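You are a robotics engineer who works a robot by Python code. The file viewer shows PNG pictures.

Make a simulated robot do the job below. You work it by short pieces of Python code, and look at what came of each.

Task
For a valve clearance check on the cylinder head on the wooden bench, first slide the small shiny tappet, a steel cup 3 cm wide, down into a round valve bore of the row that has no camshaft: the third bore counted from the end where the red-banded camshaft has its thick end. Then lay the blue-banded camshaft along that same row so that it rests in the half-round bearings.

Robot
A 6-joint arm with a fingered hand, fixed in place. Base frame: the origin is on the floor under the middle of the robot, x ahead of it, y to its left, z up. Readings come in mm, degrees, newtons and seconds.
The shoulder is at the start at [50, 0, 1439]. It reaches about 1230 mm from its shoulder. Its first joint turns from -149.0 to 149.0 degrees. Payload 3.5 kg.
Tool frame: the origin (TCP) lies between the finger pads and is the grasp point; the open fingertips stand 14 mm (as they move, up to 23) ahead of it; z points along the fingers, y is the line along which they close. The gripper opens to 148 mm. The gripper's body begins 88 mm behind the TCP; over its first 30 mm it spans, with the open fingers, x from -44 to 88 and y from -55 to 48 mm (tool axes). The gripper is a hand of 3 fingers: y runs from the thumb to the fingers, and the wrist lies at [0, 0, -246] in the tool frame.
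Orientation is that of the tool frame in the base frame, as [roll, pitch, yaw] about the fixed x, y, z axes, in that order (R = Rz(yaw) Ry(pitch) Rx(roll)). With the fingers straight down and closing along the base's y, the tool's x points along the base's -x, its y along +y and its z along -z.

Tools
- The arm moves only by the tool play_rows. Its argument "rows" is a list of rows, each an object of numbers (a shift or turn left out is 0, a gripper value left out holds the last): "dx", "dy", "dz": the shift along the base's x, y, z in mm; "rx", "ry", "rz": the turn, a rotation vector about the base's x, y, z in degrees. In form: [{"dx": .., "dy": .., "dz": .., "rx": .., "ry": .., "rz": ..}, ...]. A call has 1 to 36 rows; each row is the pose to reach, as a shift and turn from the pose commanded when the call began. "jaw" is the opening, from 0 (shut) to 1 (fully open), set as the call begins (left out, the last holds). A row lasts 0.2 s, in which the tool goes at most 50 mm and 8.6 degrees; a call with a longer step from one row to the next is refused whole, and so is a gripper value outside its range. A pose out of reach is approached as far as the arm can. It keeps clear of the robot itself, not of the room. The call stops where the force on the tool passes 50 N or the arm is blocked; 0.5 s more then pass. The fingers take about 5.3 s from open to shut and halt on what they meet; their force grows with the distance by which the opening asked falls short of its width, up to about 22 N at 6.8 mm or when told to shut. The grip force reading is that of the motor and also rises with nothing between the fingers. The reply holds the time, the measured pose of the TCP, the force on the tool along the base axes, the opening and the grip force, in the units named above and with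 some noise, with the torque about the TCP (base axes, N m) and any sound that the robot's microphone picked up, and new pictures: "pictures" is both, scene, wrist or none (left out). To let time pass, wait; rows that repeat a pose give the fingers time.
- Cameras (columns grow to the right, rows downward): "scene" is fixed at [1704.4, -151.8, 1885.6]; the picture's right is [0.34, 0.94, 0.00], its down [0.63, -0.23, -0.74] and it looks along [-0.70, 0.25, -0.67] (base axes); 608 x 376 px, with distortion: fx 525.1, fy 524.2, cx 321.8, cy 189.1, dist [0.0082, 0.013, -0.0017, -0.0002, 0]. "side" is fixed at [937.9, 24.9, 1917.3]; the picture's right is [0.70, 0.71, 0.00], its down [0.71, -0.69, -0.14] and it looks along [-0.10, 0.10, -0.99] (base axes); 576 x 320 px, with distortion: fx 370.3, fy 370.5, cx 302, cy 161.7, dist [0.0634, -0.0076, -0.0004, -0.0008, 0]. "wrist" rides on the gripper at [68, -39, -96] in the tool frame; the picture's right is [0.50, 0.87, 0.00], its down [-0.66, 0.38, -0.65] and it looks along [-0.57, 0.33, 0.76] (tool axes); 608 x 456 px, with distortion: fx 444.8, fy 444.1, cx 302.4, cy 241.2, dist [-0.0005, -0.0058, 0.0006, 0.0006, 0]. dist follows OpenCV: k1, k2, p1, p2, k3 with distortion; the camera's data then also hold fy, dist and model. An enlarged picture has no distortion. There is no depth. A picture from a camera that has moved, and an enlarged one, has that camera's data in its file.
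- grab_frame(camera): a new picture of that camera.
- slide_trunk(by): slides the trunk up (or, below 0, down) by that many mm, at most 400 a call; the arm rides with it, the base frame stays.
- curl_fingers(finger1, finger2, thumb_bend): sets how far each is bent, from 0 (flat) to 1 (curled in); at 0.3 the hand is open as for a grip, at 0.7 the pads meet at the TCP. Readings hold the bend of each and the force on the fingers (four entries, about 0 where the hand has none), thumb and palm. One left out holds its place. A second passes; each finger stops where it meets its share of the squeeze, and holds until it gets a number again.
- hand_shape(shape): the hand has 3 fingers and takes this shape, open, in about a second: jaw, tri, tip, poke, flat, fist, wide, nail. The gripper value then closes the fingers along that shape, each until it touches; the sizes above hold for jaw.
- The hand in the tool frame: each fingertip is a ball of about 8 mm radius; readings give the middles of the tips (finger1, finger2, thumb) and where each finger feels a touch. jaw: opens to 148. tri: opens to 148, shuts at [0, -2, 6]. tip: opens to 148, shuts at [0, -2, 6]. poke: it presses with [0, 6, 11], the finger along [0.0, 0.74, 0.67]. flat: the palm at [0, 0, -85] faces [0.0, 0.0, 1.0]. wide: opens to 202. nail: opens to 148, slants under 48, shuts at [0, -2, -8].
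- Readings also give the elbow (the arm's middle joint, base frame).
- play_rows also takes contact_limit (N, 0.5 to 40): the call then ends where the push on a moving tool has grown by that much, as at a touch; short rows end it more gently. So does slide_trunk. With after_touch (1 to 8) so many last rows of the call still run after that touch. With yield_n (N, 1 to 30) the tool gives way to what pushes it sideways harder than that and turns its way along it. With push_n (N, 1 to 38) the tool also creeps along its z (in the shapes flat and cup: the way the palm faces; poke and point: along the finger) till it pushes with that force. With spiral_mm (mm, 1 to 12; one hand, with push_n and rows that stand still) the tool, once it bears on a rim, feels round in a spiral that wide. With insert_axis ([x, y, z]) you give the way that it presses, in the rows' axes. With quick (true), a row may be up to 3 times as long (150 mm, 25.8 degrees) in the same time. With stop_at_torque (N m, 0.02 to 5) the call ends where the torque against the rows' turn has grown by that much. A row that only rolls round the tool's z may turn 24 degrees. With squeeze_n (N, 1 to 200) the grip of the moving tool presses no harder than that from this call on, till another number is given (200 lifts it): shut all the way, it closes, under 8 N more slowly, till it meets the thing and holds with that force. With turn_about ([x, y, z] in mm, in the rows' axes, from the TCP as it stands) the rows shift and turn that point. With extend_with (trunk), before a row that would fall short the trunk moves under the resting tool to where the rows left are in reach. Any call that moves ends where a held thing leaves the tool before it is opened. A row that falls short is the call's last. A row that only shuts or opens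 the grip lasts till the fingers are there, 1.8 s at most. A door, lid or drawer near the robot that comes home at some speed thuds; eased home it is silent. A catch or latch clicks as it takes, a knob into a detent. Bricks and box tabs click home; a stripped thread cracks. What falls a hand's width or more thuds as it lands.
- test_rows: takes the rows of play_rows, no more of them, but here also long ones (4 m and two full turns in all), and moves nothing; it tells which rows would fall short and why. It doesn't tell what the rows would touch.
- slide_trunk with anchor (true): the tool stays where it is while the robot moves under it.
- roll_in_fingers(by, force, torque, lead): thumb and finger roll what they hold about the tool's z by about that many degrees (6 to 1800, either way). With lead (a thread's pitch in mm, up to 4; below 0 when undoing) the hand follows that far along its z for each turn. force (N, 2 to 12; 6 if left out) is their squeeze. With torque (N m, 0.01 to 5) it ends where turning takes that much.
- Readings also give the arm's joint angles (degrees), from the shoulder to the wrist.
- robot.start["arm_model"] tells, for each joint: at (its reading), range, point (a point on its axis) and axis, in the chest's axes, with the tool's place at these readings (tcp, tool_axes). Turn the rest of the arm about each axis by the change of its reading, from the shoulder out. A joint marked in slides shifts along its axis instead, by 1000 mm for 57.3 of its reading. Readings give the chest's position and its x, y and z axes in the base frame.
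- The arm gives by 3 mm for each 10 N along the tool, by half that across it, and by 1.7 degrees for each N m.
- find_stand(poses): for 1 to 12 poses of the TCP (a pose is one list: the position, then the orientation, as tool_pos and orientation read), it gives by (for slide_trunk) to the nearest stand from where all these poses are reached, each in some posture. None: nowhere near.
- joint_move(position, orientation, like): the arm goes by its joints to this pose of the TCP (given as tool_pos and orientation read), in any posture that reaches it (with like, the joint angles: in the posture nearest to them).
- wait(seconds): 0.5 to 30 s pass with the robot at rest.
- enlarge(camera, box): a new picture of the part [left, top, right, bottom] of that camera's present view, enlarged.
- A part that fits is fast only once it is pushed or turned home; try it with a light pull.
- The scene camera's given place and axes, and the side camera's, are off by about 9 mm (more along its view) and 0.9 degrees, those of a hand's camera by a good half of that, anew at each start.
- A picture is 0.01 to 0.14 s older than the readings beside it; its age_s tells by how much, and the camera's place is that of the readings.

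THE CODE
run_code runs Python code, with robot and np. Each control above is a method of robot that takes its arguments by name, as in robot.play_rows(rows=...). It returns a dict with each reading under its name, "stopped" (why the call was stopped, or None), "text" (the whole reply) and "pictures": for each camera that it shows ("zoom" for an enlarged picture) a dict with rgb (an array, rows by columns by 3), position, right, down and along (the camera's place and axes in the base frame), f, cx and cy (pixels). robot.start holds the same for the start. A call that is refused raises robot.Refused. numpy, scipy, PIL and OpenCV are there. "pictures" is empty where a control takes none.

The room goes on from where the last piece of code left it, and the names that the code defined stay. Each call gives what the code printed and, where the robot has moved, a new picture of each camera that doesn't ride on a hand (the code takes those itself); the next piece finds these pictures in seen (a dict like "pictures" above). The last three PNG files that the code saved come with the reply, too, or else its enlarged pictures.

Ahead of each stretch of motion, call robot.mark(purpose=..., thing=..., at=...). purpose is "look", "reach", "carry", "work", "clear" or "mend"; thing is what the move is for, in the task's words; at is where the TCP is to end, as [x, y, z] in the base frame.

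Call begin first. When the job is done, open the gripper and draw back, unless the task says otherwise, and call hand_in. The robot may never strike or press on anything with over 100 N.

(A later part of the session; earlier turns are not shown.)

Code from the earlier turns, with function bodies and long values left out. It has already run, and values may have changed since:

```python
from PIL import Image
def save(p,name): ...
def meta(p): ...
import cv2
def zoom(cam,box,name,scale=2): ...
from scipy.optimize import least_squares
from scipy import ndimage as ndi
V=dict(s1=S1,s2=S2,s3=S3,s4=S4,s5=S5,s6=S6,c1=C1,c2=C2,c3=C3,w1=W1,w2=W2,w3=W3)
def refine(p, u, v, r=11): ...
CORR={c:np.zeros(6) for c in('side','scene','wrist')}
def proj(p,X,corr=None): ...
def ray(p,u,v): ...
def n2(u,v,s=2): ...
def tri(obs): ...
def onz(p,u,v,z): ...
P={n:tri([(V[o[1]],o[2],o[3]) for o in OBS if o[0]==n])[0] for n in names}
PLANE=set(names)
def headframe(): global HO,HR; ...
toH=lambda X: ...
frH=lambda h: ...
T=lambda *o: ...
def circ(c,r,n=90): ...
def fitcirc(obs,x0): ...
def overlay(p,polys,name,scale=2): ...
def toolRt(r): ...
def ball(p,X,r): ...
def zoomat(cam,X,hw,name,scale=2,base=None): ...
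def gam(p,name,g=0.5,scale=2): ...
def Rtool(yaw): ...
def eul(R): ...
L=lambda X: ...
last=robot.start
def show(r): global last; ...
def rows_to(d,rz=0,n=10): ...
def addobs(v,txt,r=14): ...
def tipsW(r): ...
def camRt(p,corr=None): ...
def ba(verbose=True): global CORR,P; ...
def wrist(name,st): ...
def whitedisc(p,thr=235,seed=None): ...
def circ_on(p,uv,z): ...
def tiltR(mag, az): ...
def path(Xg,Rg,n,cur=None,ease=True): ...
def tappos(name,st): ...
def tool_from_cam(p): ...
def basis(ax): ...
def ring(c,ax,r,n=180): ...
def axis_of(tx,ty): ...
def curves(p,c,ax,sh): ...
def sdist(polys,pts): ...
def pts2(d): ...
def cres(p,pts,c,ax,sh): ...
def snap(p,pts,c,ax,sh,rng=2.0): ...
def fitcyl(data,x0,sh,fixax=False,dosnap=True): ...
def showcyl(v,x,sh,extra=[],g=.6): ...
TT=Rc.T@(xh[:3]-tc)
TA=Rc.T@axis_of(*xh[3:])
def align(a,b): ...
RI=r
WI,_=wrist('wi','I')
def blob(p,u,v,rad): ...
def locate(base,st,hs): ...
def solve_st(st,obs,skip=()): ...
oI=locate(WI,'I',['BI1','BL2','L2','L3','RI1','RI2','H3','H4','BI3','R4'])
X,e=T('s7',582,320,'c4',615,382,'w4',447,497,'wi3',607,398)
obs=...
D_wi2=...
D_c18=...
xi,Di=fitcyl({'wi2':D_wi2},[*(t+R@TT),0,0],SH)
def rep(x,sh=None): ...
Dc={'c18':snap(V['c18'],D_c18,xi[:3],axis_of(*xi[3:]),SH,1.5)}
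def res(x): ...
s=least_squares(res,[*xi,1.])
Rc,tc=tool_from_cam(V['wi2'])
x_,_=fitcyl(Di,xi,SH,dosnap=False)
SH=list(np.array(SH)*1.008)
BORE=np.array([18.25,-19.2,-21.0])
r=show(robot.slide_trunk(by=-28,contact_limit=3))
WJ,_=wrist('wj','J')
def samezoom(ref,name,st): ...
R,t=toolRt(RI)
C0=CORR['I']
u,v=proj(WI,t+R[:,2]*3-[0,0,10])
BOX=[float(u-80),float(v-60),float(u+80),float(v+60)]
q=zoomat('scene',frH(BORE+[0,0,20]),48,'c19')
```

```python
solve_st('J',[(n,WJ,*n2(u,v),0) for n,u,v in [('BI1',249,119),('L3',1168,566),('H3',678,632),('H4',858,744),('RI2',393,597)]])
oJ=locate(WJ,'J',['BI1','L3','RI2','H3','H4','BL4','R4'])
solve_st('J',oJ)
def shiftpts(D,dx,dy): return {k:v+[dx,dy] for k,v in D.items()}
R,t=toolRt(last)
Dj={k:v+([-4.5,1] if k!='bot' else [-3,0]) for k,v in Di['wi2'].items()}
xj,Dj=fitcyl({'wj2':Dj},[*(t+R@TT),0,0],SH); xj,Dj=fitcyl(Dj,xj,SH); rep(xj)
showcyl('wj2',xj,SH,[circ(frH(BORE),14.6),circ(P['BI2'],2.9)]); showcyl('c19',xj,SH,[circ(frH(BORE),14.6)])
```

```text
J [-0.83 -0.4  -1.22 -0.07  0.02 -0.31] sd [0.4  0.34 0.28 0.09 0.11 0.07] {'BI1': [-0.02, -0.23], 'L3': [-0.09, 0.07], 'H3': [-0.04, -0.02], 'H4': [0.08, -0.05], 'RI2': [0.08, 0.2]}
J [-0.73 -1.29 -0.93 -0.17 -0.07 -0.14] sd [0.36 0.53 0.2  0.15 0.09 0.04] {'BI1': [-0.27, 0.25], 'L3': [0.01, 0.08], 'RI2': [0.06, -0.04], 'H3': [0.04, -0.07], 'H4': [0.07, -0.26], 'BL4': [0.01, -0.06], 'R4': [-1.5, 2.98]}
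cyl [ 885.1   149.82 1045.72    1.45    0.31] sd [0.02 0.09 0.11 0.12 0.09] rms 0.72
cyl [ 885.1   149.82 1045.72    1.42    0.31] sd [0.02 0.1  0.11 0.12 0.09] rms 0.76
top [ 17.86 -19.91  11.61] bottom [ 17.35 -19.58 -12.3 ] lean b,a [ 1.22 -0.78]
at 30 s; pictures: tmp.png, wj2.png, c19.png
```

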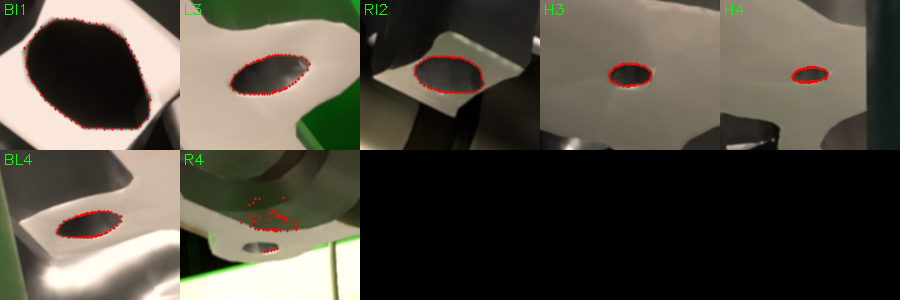

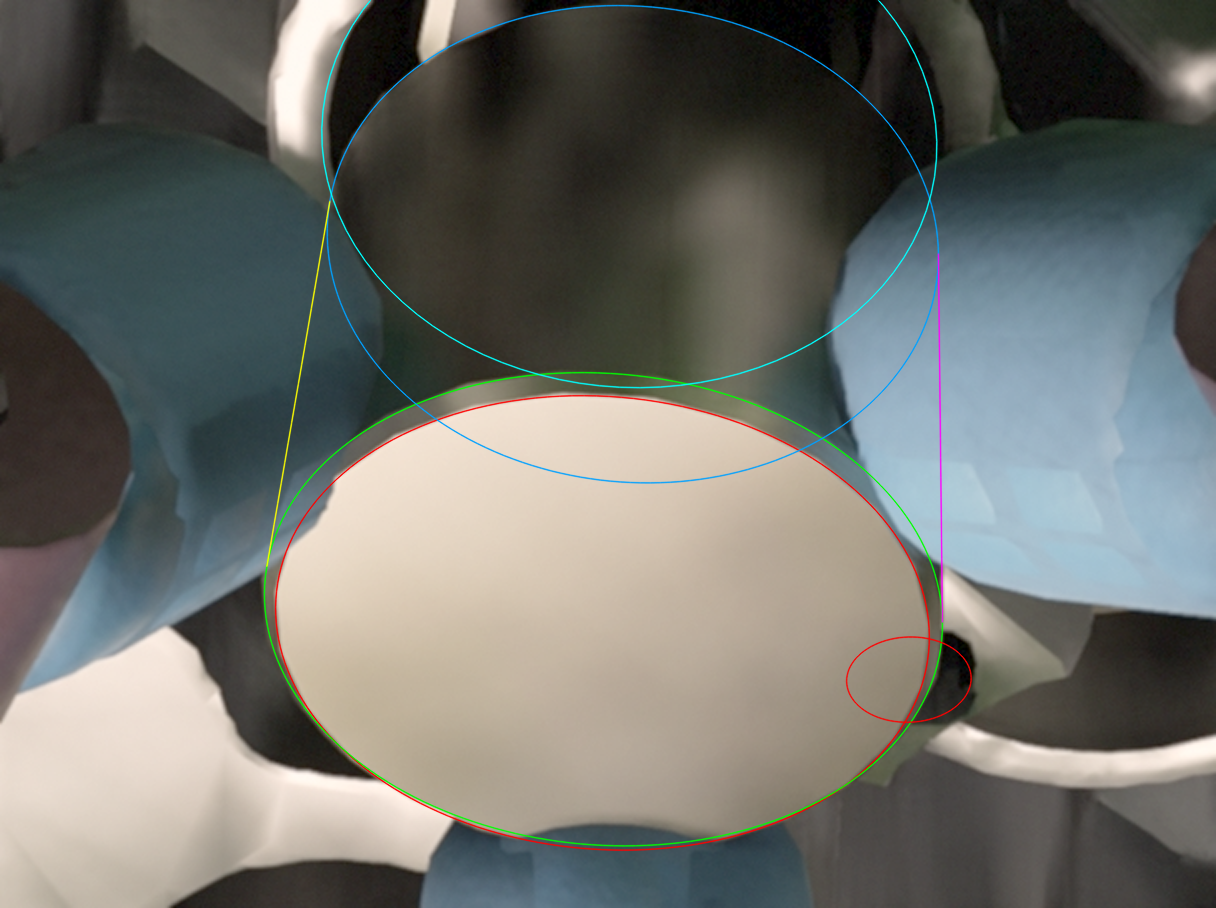

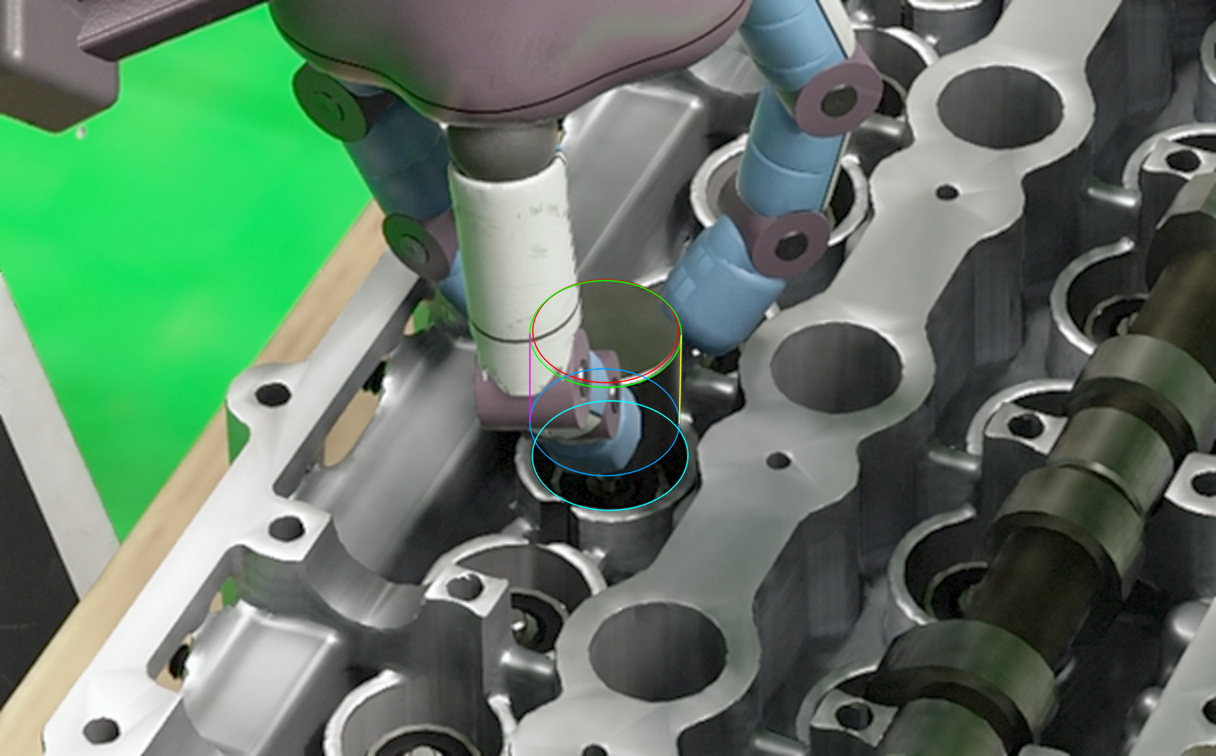

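```python
d=HR@np.array([0.65,0.55,0])
r=show(robot.play_rows(rows=[dict(dx=float(d[0]*s),dy=float(d[1]*s)) for s in(.5,1)],jaw=0,squeeze_n=3))
r=show(robot.slide_trunk(by=-8,contact_limit=2)); RK=r
WK,_=wrist('wk','K'); CORR['K']=CORR['J'].copy()
overlay(WK,[P[n] for n in sorted(PLANE)]+[circ(frH(BORE),14.6)],'wk.png')
BOX2=[BOX[0]-10,BOX[1]-22,BOX[2]+10,BOX[3]]
q=samezoom(BOX2,'wk2','K'); gam(q,'wk2.png',.55)
q=zoomat('scene',frH(BORE+[0,0,20]),48,'c20'); gam(q,'c20.png',.7)
```

```text
time: 31.1
tool_pos: [884.6, 150.8, 1048.5]
orientation: [176.0, 7.1, -117.6]
force: [0.2, 0.9, 1.3]
ft_torque: [0.01, -0.01, -0.01]
grip_width: 24.6
grasp_force: 3.1
shape: tri
bend: [0.64, 0.64, 0.63]
finger forces: [2.7, 2.8, 0.1, 0.0, 3.5, 0.0]
fingertips: [[17.8, 8.5, 6.0], [-17.5, 9.3, 5.5], [0.7, -20.2, 5.9]]
touch: [[11.9, 7.4, 6.1], [-11.7, 5.3, 5.1], [1.6, -13.4, 6.3]]
joint angles: [-7.9, 0.0, 11.6, 11.6, 8.1, -89.1, -144.9]
elbow: [789.9, 104.0, 1293.1]
joints allow a turn about the tool's z of: [310.0, -20.0]
trunk travel left (down, up): [-806.0, 164.0]
chest position: [-0.5, 0.4, 1292.0]
chest axes: [[1.0, 0.0, 0.0], [0.0, 1.0, -0.0001], [0.0, 0.0001, 1.0]]
time: 32.3
tool_pos: [884.4, 151.8, 1039.8]
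orientation: [176.0, 7.1, -117.6]
force: [0.6, -0.6, -0.7]
ft_torque: [0.0, 0.03, -0.02]
grip_width: 23.9
grasp_force: 3.1
shape: tri
bend: [0.63, 0.63, 0.63]
finger forces: [2.7, 2.2, 0.1, 0.0, 3.3, 0.0]
fingertips: [[18.0, 9.3, 5.5], [-17.5, 9.3, 5.5], [0.7, -20.2, 5.9]]
touch: [[14.1, 8.6, 5.5], [-11.3, 5.2, 4.8], [0.3, -13.4, 6.4]]
joint angles: [-7.9, 0.0, 11.6, 11.6, 8.1, -89.1, -144.9]
elbow: [787.1, 103.7, 1283.0]
trunk travel left (down, up): [-798.0, 172.0]
chest position: [-0.1, 0.5, 1283.8]
chest axes: [[1.0, 0.0, 0.0], [0.0, 1.0, -0.0001], [0.0, 0.0001, 1.0]]
at 32 s; pictures: scene, side, wk.png, wk2.png, c20.png
```

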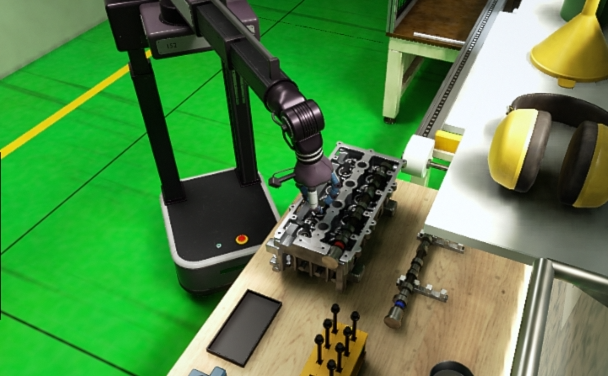

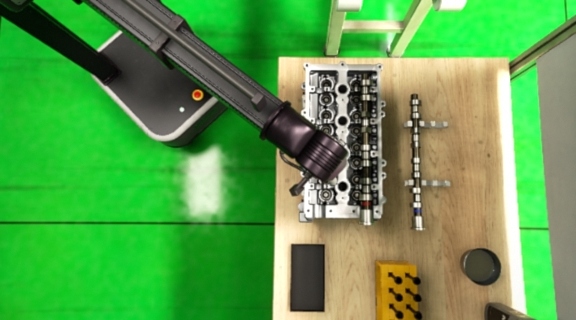

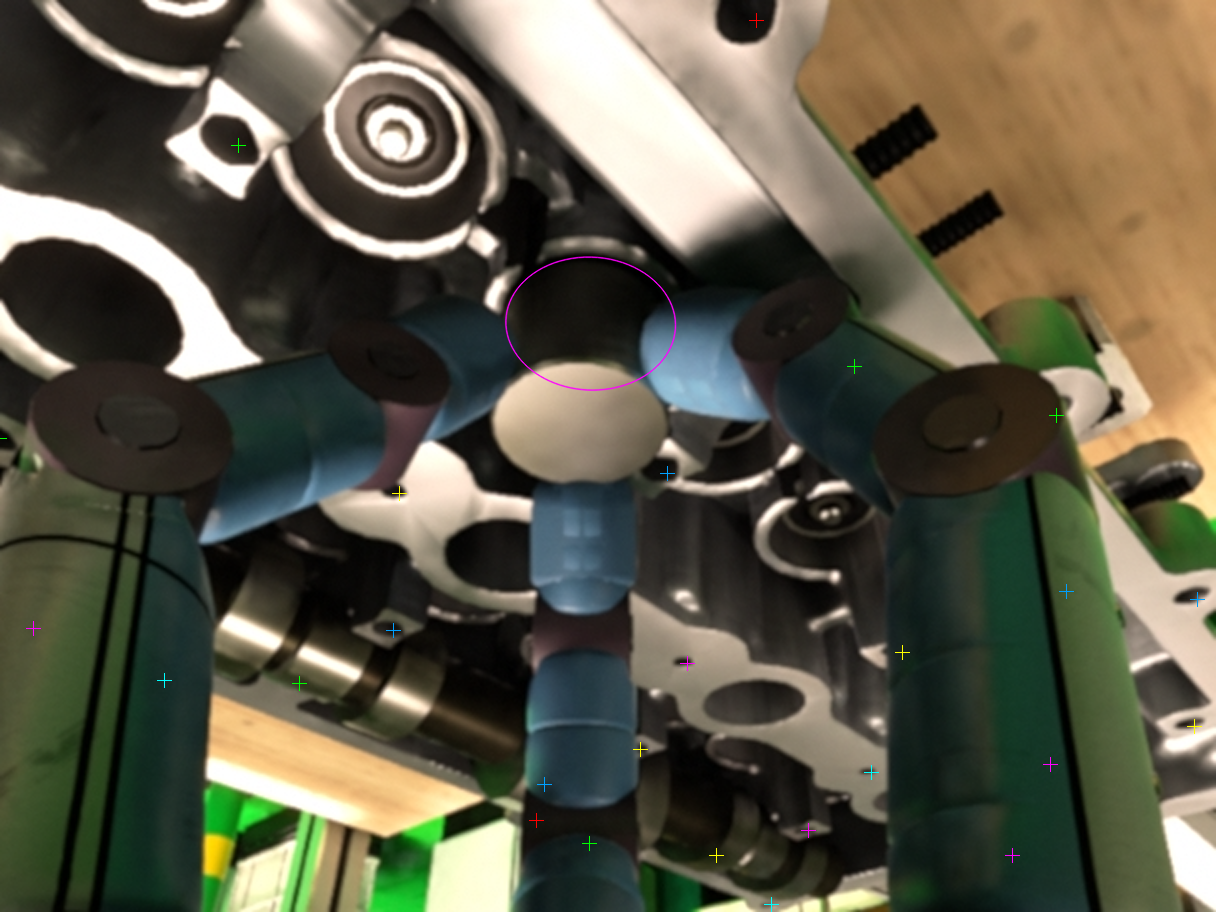

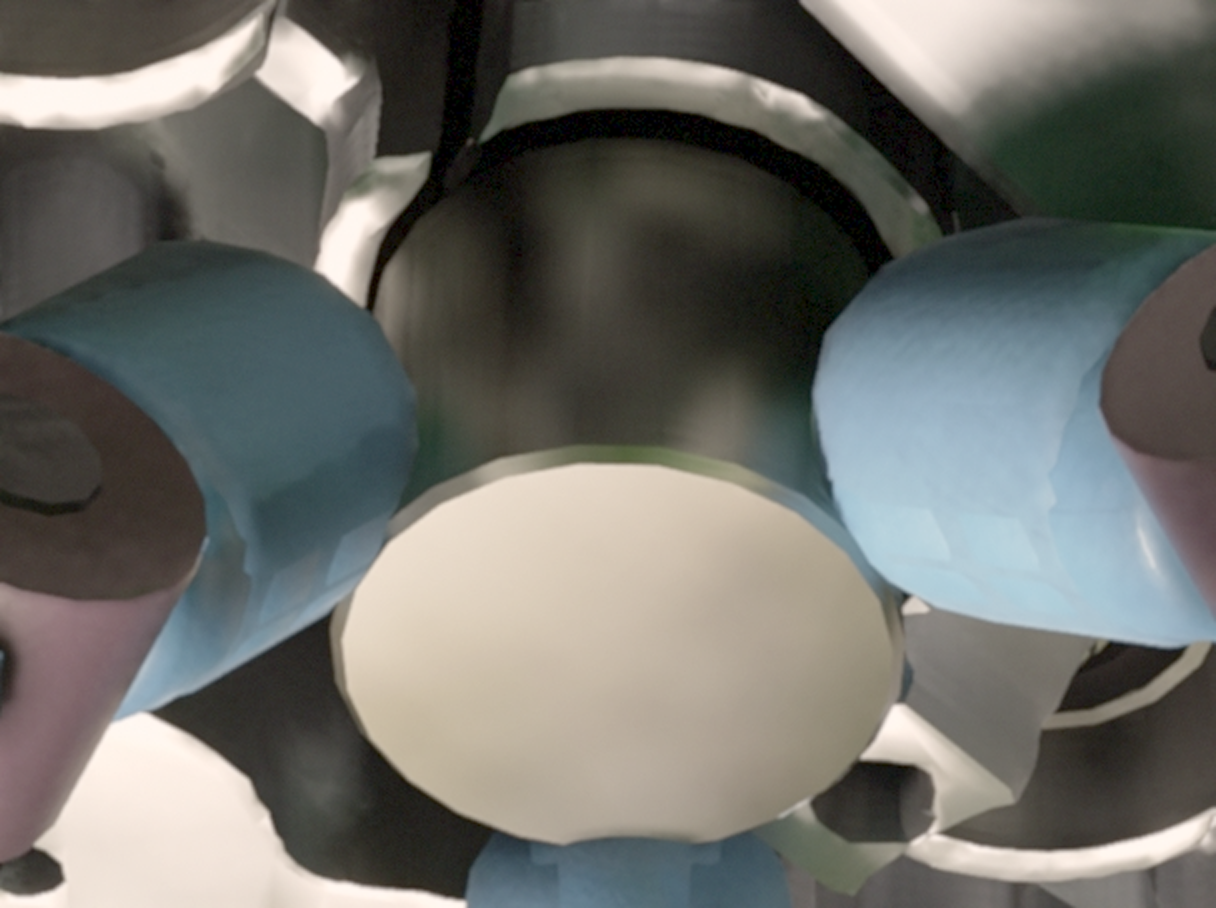

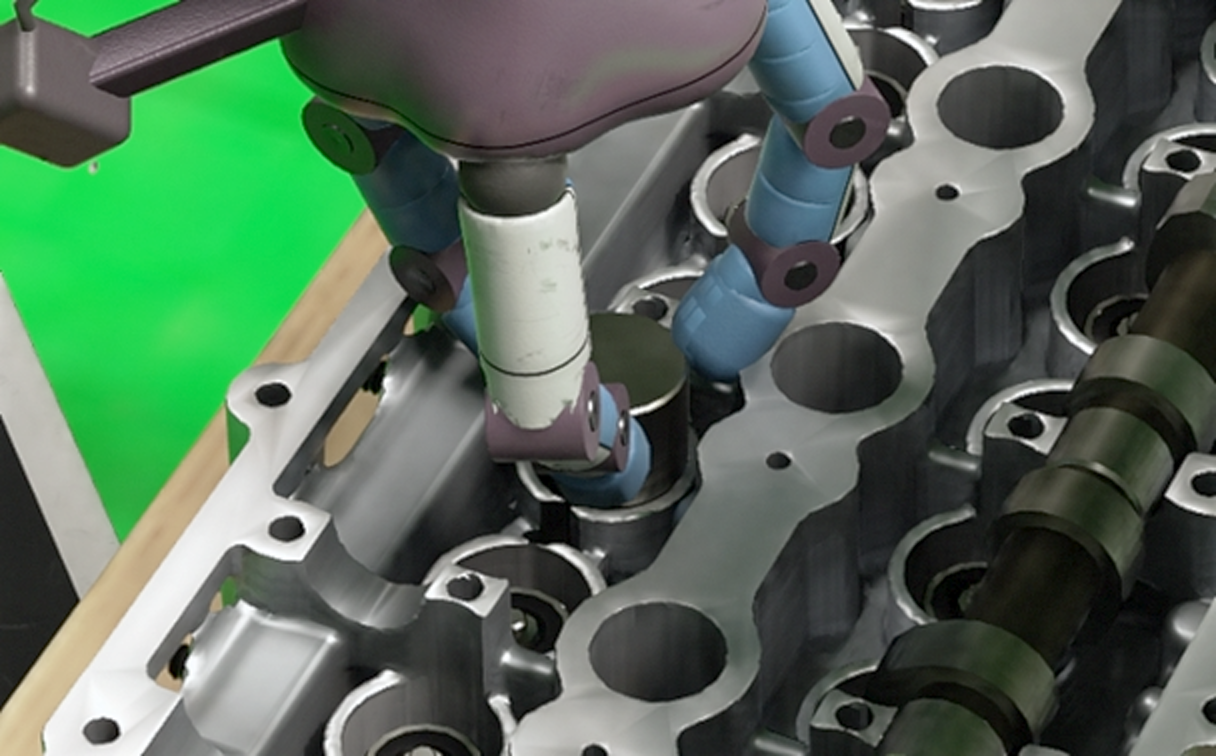

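```python
solve_st('K',[(n,WK,*n2(u,v),0) for n,u,v in [('BI1',230,140),('L3',1192,596),('H3',684,661),('H4',867,770),('RI2',389,627),('L1',746,14)]])
oK=locate(WK,'K',['L3','RI2','H3','H4','BL4','BI1'])
rim={'wk2':(np.array([(368,305),(378,258),(410,203),(500,131),(560,115),(630,108),(700,116),(770,139),(830,178),(875,226)])+.5)/2-.5}
def solve_rim(st,obs,rim):
    def res(x):
        C=dict(CORR); C[st]=x
        r=[(proj(q,P[n],C)-[u,v])/q['f']*((P[n]-q['position'])@q['along'])/(.25 if n[:2] in('BI','RI') else .1) for n,q,u,v,e in obs]+[x/[3,3,3,.2,.2,.2]]
        for v,pt in rim.items(): r.append(sdist([proj(V[v],circ(frH([18.15,-19.25,-21]),14.62),C)],pt)[0]/1.5)
        return np.concatenate(r)
    s=least_squares(res,CORR[st],loss='soft_l1'); CORR[st]=s.x; print(s.x,s.fun)
solve_rim('K',oK+[('BI2',V['wk2'],*n2(872,802),0),('H2',V['wk2'],*n2(28,872),0)],rim)
D=pts2(dict(top=[342,640,352,600,405,531,460,497,530,473,610,463,700,476,770,501,830,544,875,600,889,660,865,740,820,790,750,828,500,829,440,799,385,754,352,700],ch=[460,474,530,453,610,445,700,454,770,480],bot=[378,290,400,245,440,200,520,157,620,136,700,146,780,177,840,222,865,255]))
R,t=toolRt(last); xk,Dk=fitcyl({'wk2':D},[*(t+R@TT),0,0],SH); rep(xk)
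showcyl('wk2',xk,SH,[circ(frH(BORE),14.6),circ(P['BI2'],2.9)]); showcyl('c20',xk,SH,[circ(frH(BORE),14.6)])
```

```text
K [ 0.24 -0.48 -0.97 -0.1  -0.07 -0.12] sd [0.17 0.18 0.12 0.06 0.05 0.04] {'BI1': [0.0, 0.01], 'L3': [-0.03, 0.0], 'H3': [-0.2, -0.08], 'H4': [0.23, 0.02], 'RI2': [-0.01, 0.03], 'L1': [0.05, -0.0]}
[-0.63 -0.08 -0.82  0.1   0.15 -0.  ] [ 0.35  0.22  0.68  0.11  1.58 -0.08  0.59 -0.17 -0.94  0.15  0.44 -0.24  1.92  0.11 -1.47 -1.83 -0.21 -0.03 -0.27  0.52  0.74 -0.01 -0.92 -0.71
 -0.53  1.29  0.36  0.32  0.07  0.18 -0.14  0.18]
cyl [ 885.15  151.65 1037.05    0.05    0.24] sd [0.01 0.03 0.03 0.03 0.03] rms 0.19
top [ 19.2  -18.65   2.95] bottom [ 19.11 -18.71 -20.98] lean b,a [0.21 0.14]
at 32 s; pictures: tmp.png, wk2.png, c20.png
```

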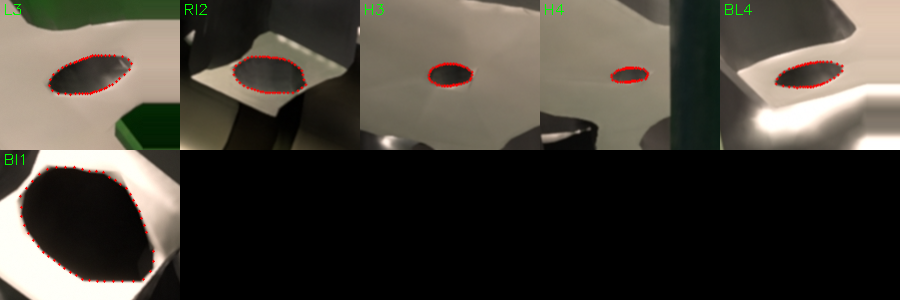

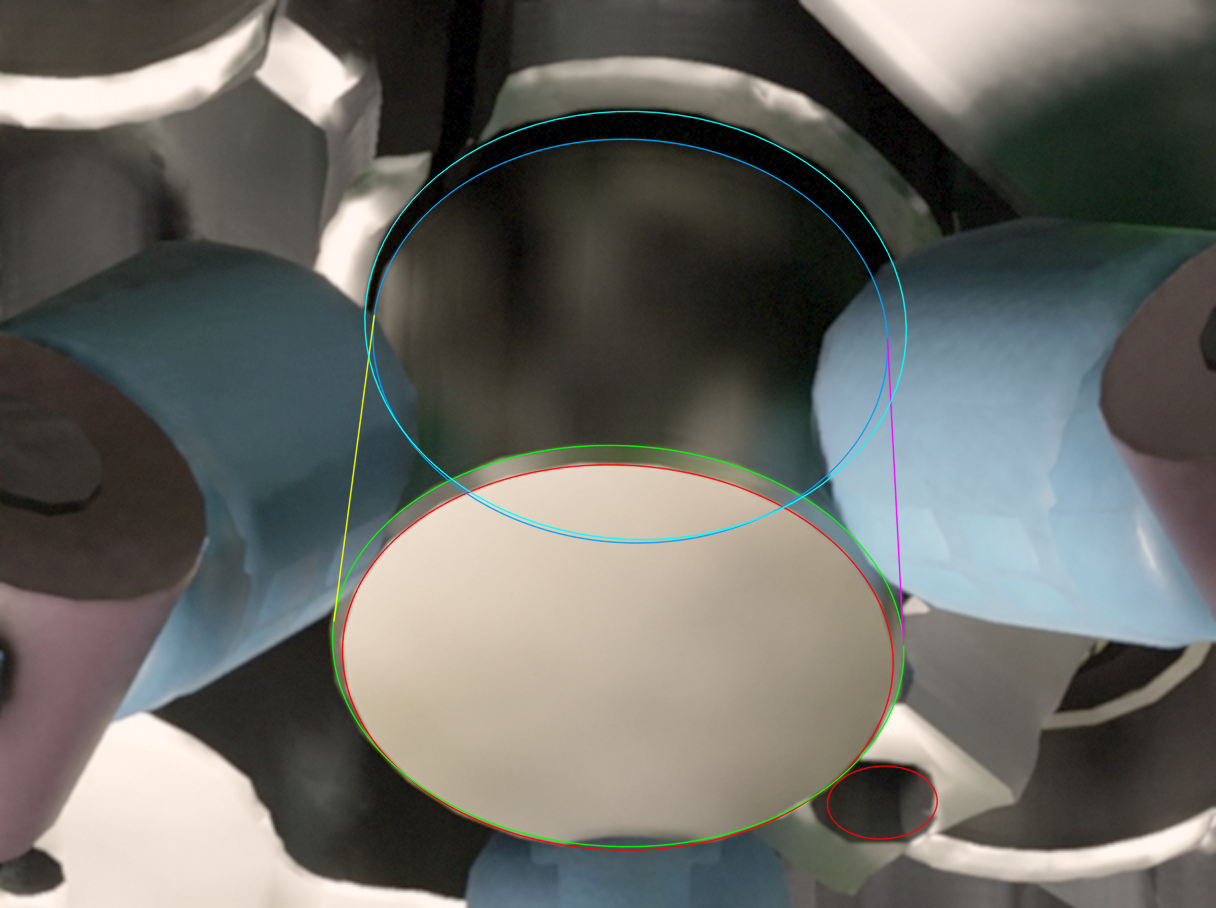

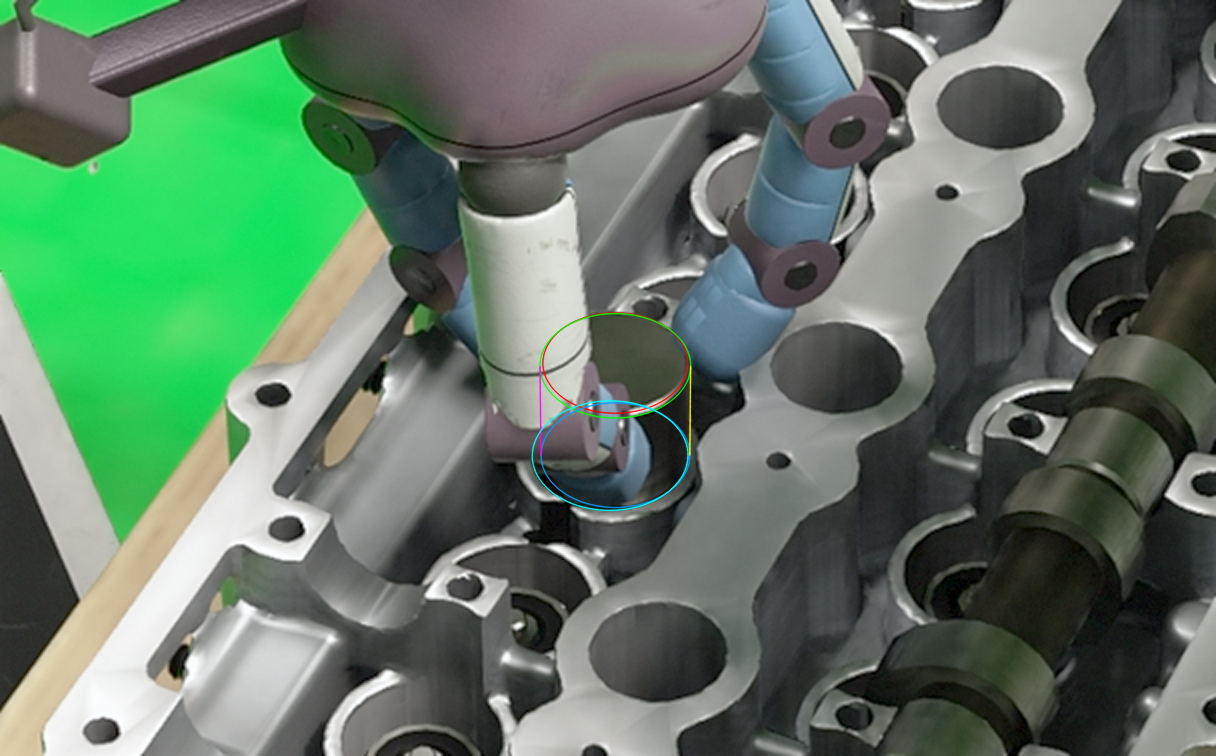

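```python
d=HR@np.array([-0.75,-0.45,0])
r=show(robot.play_rows(rows=[dict(dx=float(d[0]*s),dy=float(d[1]*s)) for s in(.5,1)]))
WL,_=wrist('wl','L'); CORR['L']=CORR['K'].copy()
q=samezoom(BOX2,'wl2','L'); gam(q,'wl2.png',.55)
def track(a,b,u,v,h=22,rng=40):
    A=a['rgb'].astype(np.float32).mean(2)**.6; B=b['rgb'].astype(np.float32).mean(2)**.6
    tp=cv2.getRectSubPix(A,(2*h+1,2*h+1),(float(u),float(v))); sr=cv2.getRectSubPix(B,(2*(h+rng)+1,)*2,(float(u),float(v)))
    m=cv2.matchTemplate(sr,tp,cv2.TM_CCOEFF_NORMED); m=cv2.resize(m,None,fx=8,fy=8,interpolation=cv2.INTER_CUBIC); _,mx,_,lc=cv2.minMaxLoc(m)
    return (np.array(lc)+.5)/8-.5-rng,round(mx,2)
for nm,(u,v) in dict(slotL=(420,165),slotR=(495,110),post=(960,790),tapL=(345,640),tapTop=(520,470)).items(): print(nm,track(V['wk2'],q,*n2(u,v)))
```

```text
time: 32.8
tool_pos: [885.0, 150.1, 1040.1]
orientation: [176.0, 7.1, -117.6]
force: [0.9, 0.4, -0.8]
ft_torque: [0.03, 0.0, 0.01]
grip_width: 24.1
grasp_force: 3.8
shape: tri
bend: [0.64, 0.63, 0.63]
finger forces: [3.0, 2.7, 0.1, 0.0, 3.3, 0.1]
fingertips: [[17.4, 10.0, 5.9], [-18.1, 10.2, 6.1], [0.7, -20.2, 5.9]]
touch: [[12.9, 8.9, 5.7], [-11.6, 7.0, 5.3], [0.6, -14.4, 5.9]]
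joint angles: [-7.8, 0.0, 11.6, 11.6, 8.1, -89.1, -144.9]
elbow: [785.5, 102.1, 1285.0]
joints allow a turn about the tool's z of: [310.0, -20.0]
trunk travel left (down, up): [-798.0, 172.0]
chest position: [0.0, 0.5, 1283.8]
chest axes: [[1.0, 0.0, 0.0], [0.0, 1.0, -0.0001], [0.0, 0.0001, 1.0]]
slotL (array([-1.56,  8.81]), 0.98)
slotR (array([-2.31,  9.44]), 0.97)
post (array([-1.44,  8.44]), 0.99)
tapL (array([-0.44,  0.31]), 1.0)
tapTop (array([-0.19,  0.56]), 1.0)
at 33 s; pictures: scene, side, wl2.png
```

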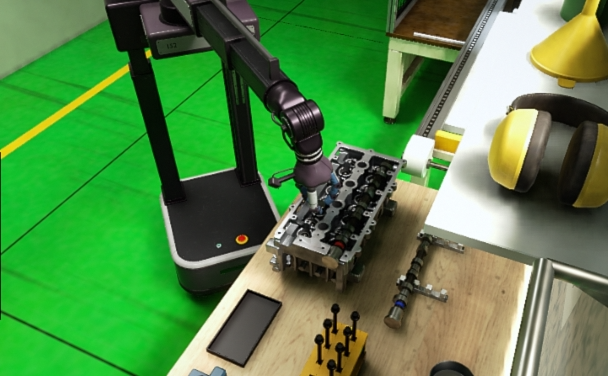

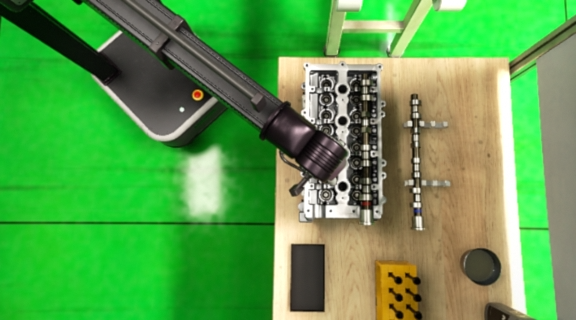

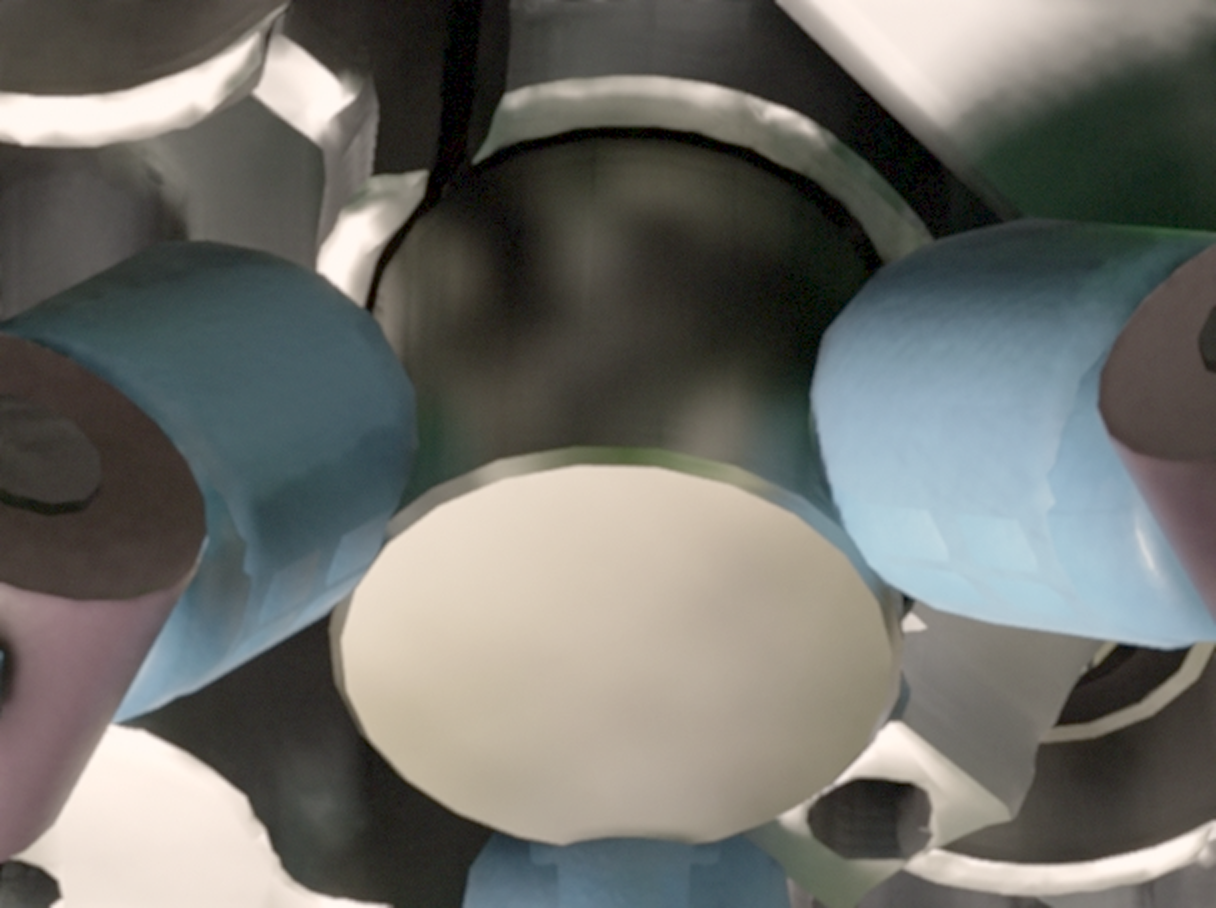

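```python
r=show(robot.slide_trunk(by=-6,contact_limit=2)); RM=r
q=samezoom(BOX2,'wm2','L'); gam(q,'wm2.png',.55)
for nm,(u,v) in dict(post=(960,800),rim2=(280,70),tapL=(345,640),tapTop=(520,470)).items(): print(nm,track(V['wl2'],q,*n2(u,v),rng=55))
q=zoomat('scene',frH(BORE+[0,0,20]),48,'c21'); gam(q,'c21.png',.7)
```

```text
time: 34.0
tool_pos: [884.2, 149.1, 1037.3]
orientation: [176.0, 7.1, -117.6]
force: [1.4, 0.2, -0.3]
ft_torque: [-0.04, -0.03, 0.0]
grip_width: 24.1
grasp_force: 3.2
shape: tri
bend: [0.64, 0.63, 0.63]
finger forces: [2.6, 3.9, 0.1, 0.1, 3.1, 0.1]
fingertips: [[17.4, 10.0, 5.9], [-18.1, 10.2, 6.1], [0.7, -20.2, 5.9]]
touch: [[13.5, 10.0, 5.9], [-15.5, 8.7, 4.4], [1.5, -14.1, 5.6]]
joint angles: [-7.8, 0.0, 11.6, 11.6, 8.1, -89.1, -145.0]
elbow: [785.7, 100.5, 1281.3]
trunk travel left (down, up): [-795.0, 175.0]
chest position: [0.3, 0.7, 1280.4]
chest axes: [[1.0, -0.0001, -0.0001], [0.0001, 1.0, -0.0001], [0.0001, 0.0001, 1.0]]
stopped: the force on the tool changed by as much as was asked; the commanded pose is now the measured one
post (array([ 2.69, 27.56]), 0.98)
rim2 (array([ 1.31, 26.56]), 0.99)
tapL (array([-1.69,  0.31]), 1.0)
tapTop (array([-0.56,  2.56]), 1.0)
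at 34 s; pictures: scene, side, wm2.png, c21.png
```

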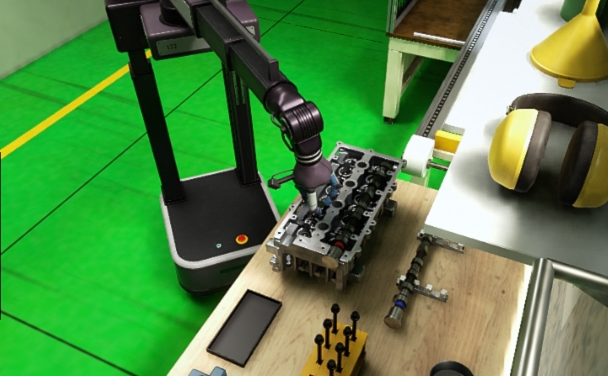

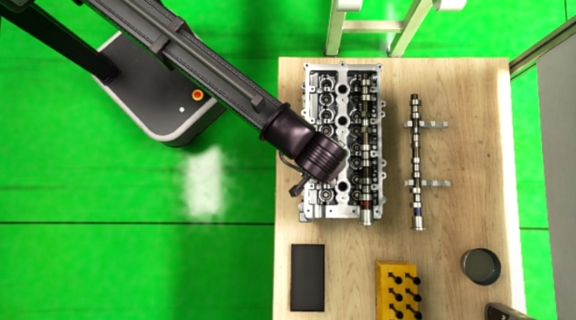

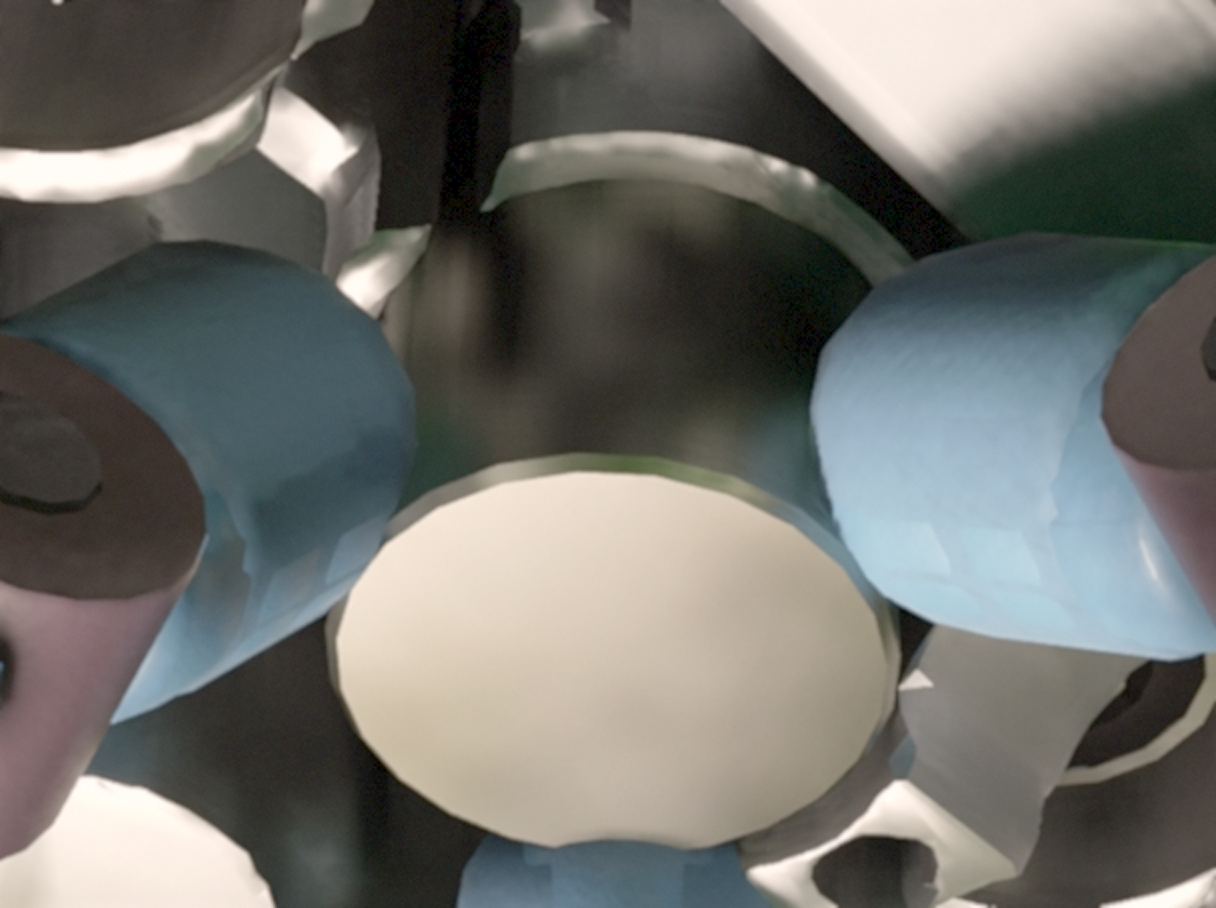

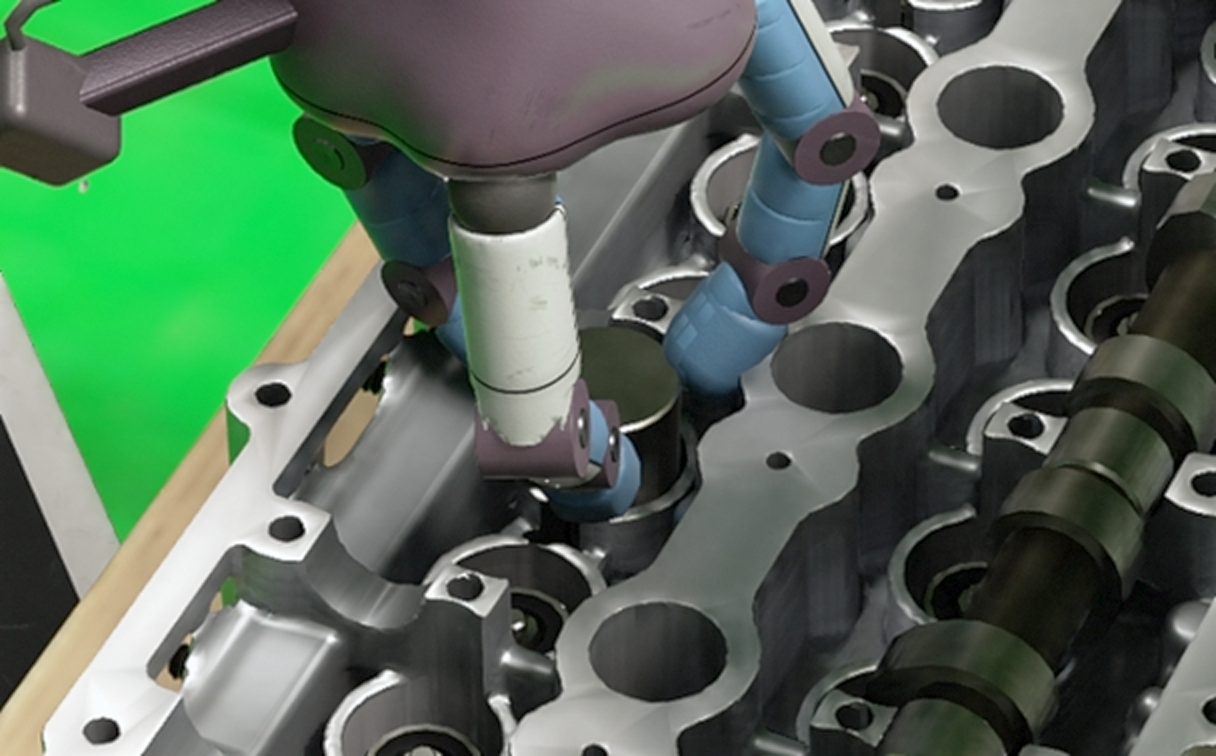

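```python
robot.mark(purpose='clear',thing='tappet',at=L(np.array(last['tool_pos'])+[0,0,60]))
r=show(robot.play_rows(rows=[{}]*2,jaw=30.5/148))
q=samezoom([BOX2[0],BOX2[1]-20,BOX2[2],BOX2[3]],'wn2','L'); gam(q,'wn2.png',.55)
q=zoomat('scene',frH(BORE+[0,0,20]),48,'c22'); gam(q,'c22.png',.7)
```

```text
time: 35.1
tool_pos: [884.0, 148.8, 1037.5]
orientation: [176.0, 7.1, -117.6]
force: [1.1, -0.9, 0.0]
mean force: [0.52, -1.08, 0.05]
ft_torque: [0.01, 0.02, 0.03]
grip_width: 28.6
grasp_force: 0.1
shape: tri
bend: [0.62, 0.62, 0.63]
finger forces: [0.4, 2.0, 0.0, 0.1, 0.0, 0.0]
fingertips: [[20.2, 10.9, 6.0], [-19.4, 11.1, 6.0], [-0.2, -23.1, 6.7]]
touch: [[24.4, 21.5, 0.5], [-25.0, 11.8, 5.9], -]
joint angles: [-7.8, 0.0, 11.6, 11.6, 8.1, -89.1, -145.0]
elbow: [785.7, 100.5, 1281.3]
joints allow a turn about the tool's z of: [310.0, -20.0]
trunk travel left (down, up): [-795.0, 175.0]
chest position: [0.2, 0.5, 1280.5]
chest axes: [[1.0, -0.0001, 0.0], [0.0001, 1.0, 0.0001], [0.0, -0.0001, 1.0]]
at 35 s; pictures: scene, side, wn2.png, c22.png
```

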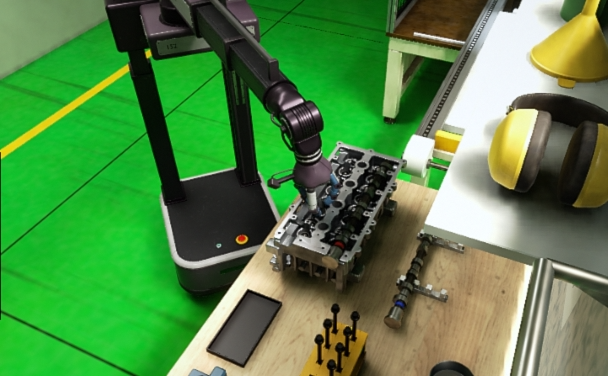

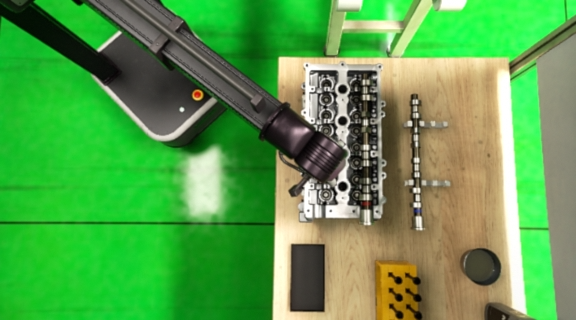

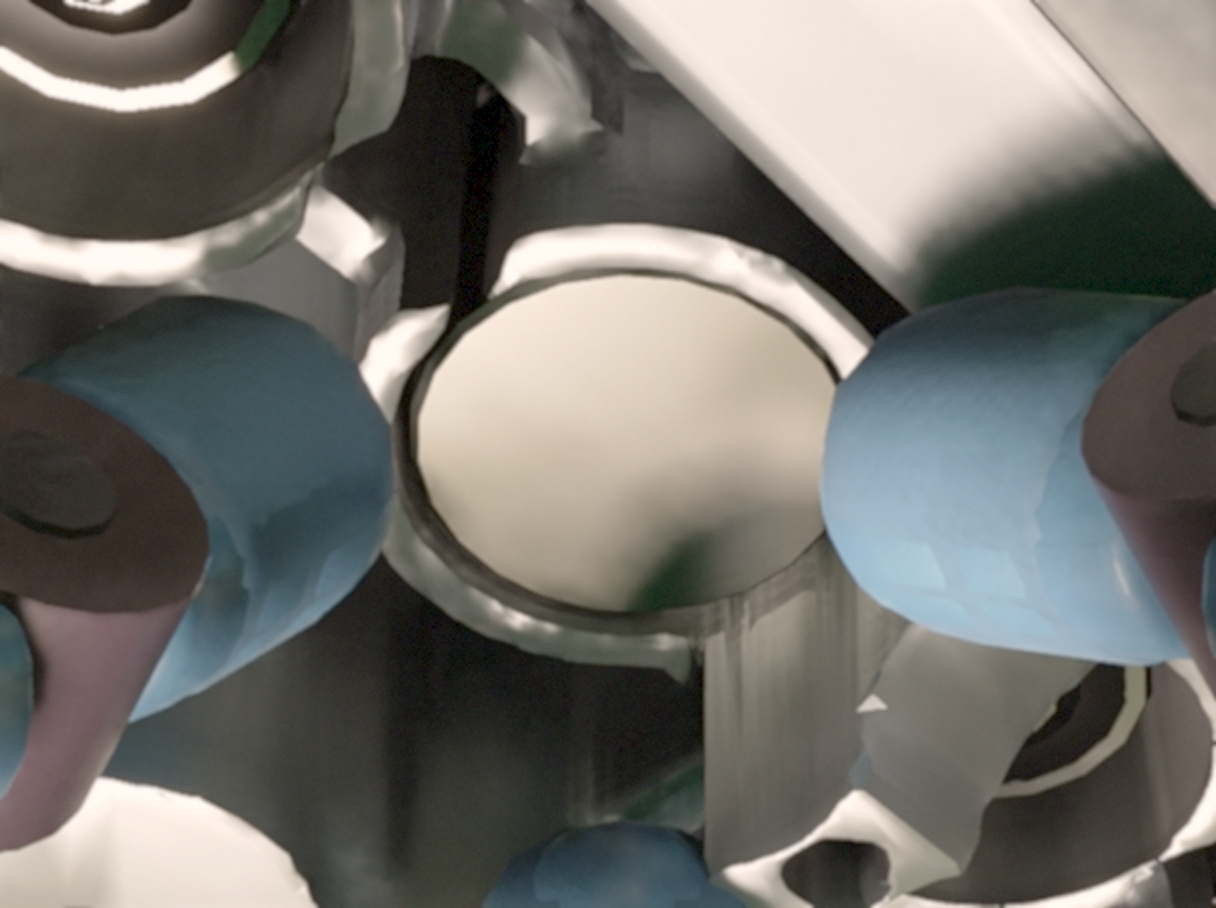

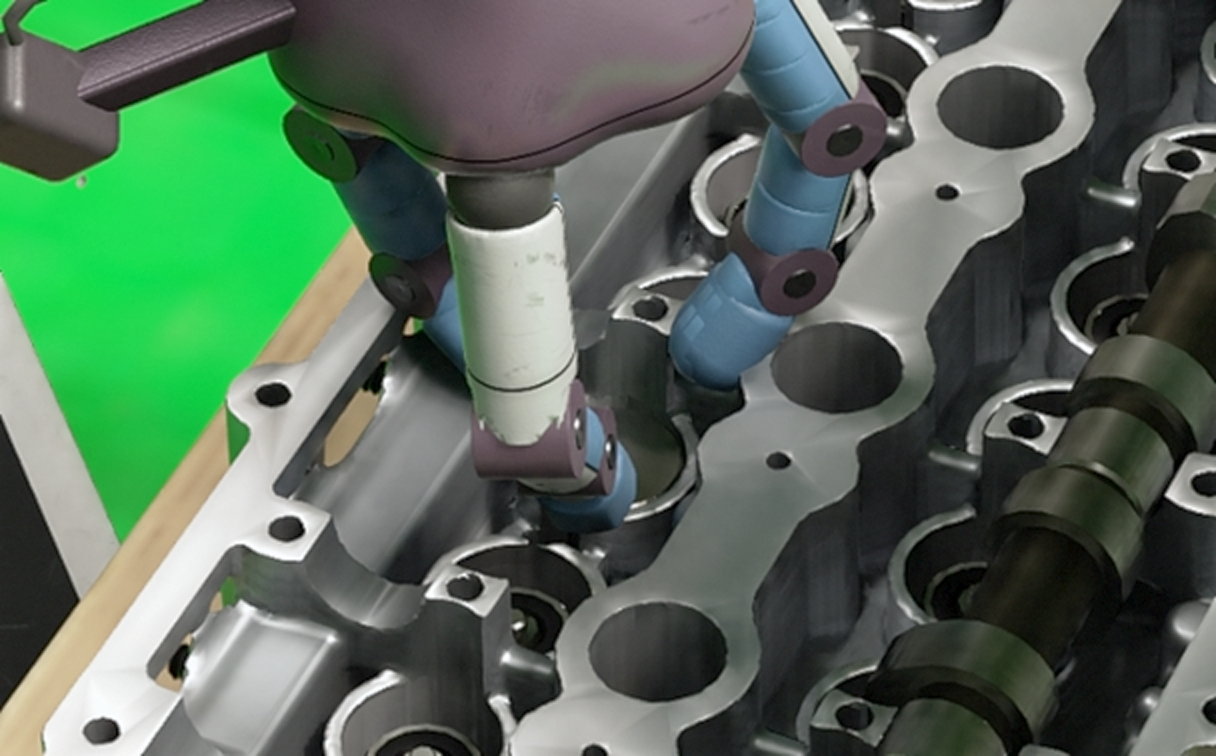

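```python
r=show(robot.slide_trunk(by=55)); RN=r
Xe,e=T('s5',520,594,'c8',389,677); print('blue end',toH(Xe),e)
q=zoomat('scene',frH([263,-120,-110]),45,'c23'); gam(q,'c23.png',.55)
q=zoomat('scene',frH([263,30,-110]),45,'c24'); gam(q,'c24.png',.45)
q=zoomat('side',frH([263,0,-110]),135,'s10')
```

```text
time: 36.3
tool_pos: [883.9, 148.9, 1091.9]
orientation: [176.0, 7.1, -117.6]
force: [0.1, 1.0, 0.0]
ft_torque: [0.0, -0.01, 0.02]
grip_width: 28.5
grasp_force: 0.0
shape: tri
bend: [0.62, 0.61, 0.63]
finger forces: [0.0, 0.0, 0.1, 0.1, 0.0, 0.1]
fingertips: [[20.7, 12.9, 6.0], [-21.3, 10.7, 6.9], [-0.2, -23.1, 6.7]]
joint angles: [-7.8, 0.0, 11.6, 11.6, 8.1, -89.1, -145.0]
elbow: [785.3, 104.9, 1335.2]
trunk travel left (down, up): [-850.0, 120.0]
chest position: [-1.4, -0.1, 1334.5]
chest axes: [[1.0, 0.0001, 0.0], [-0.0001, 1.0, -0.0001], [0.0, 0.0001, 1.0]]
blue end [ 264.27 -182.97 -110.68] [0.27, 0.27]
at 36 s; pictures: scene, side, c23.png, c24.png, s10.png
```

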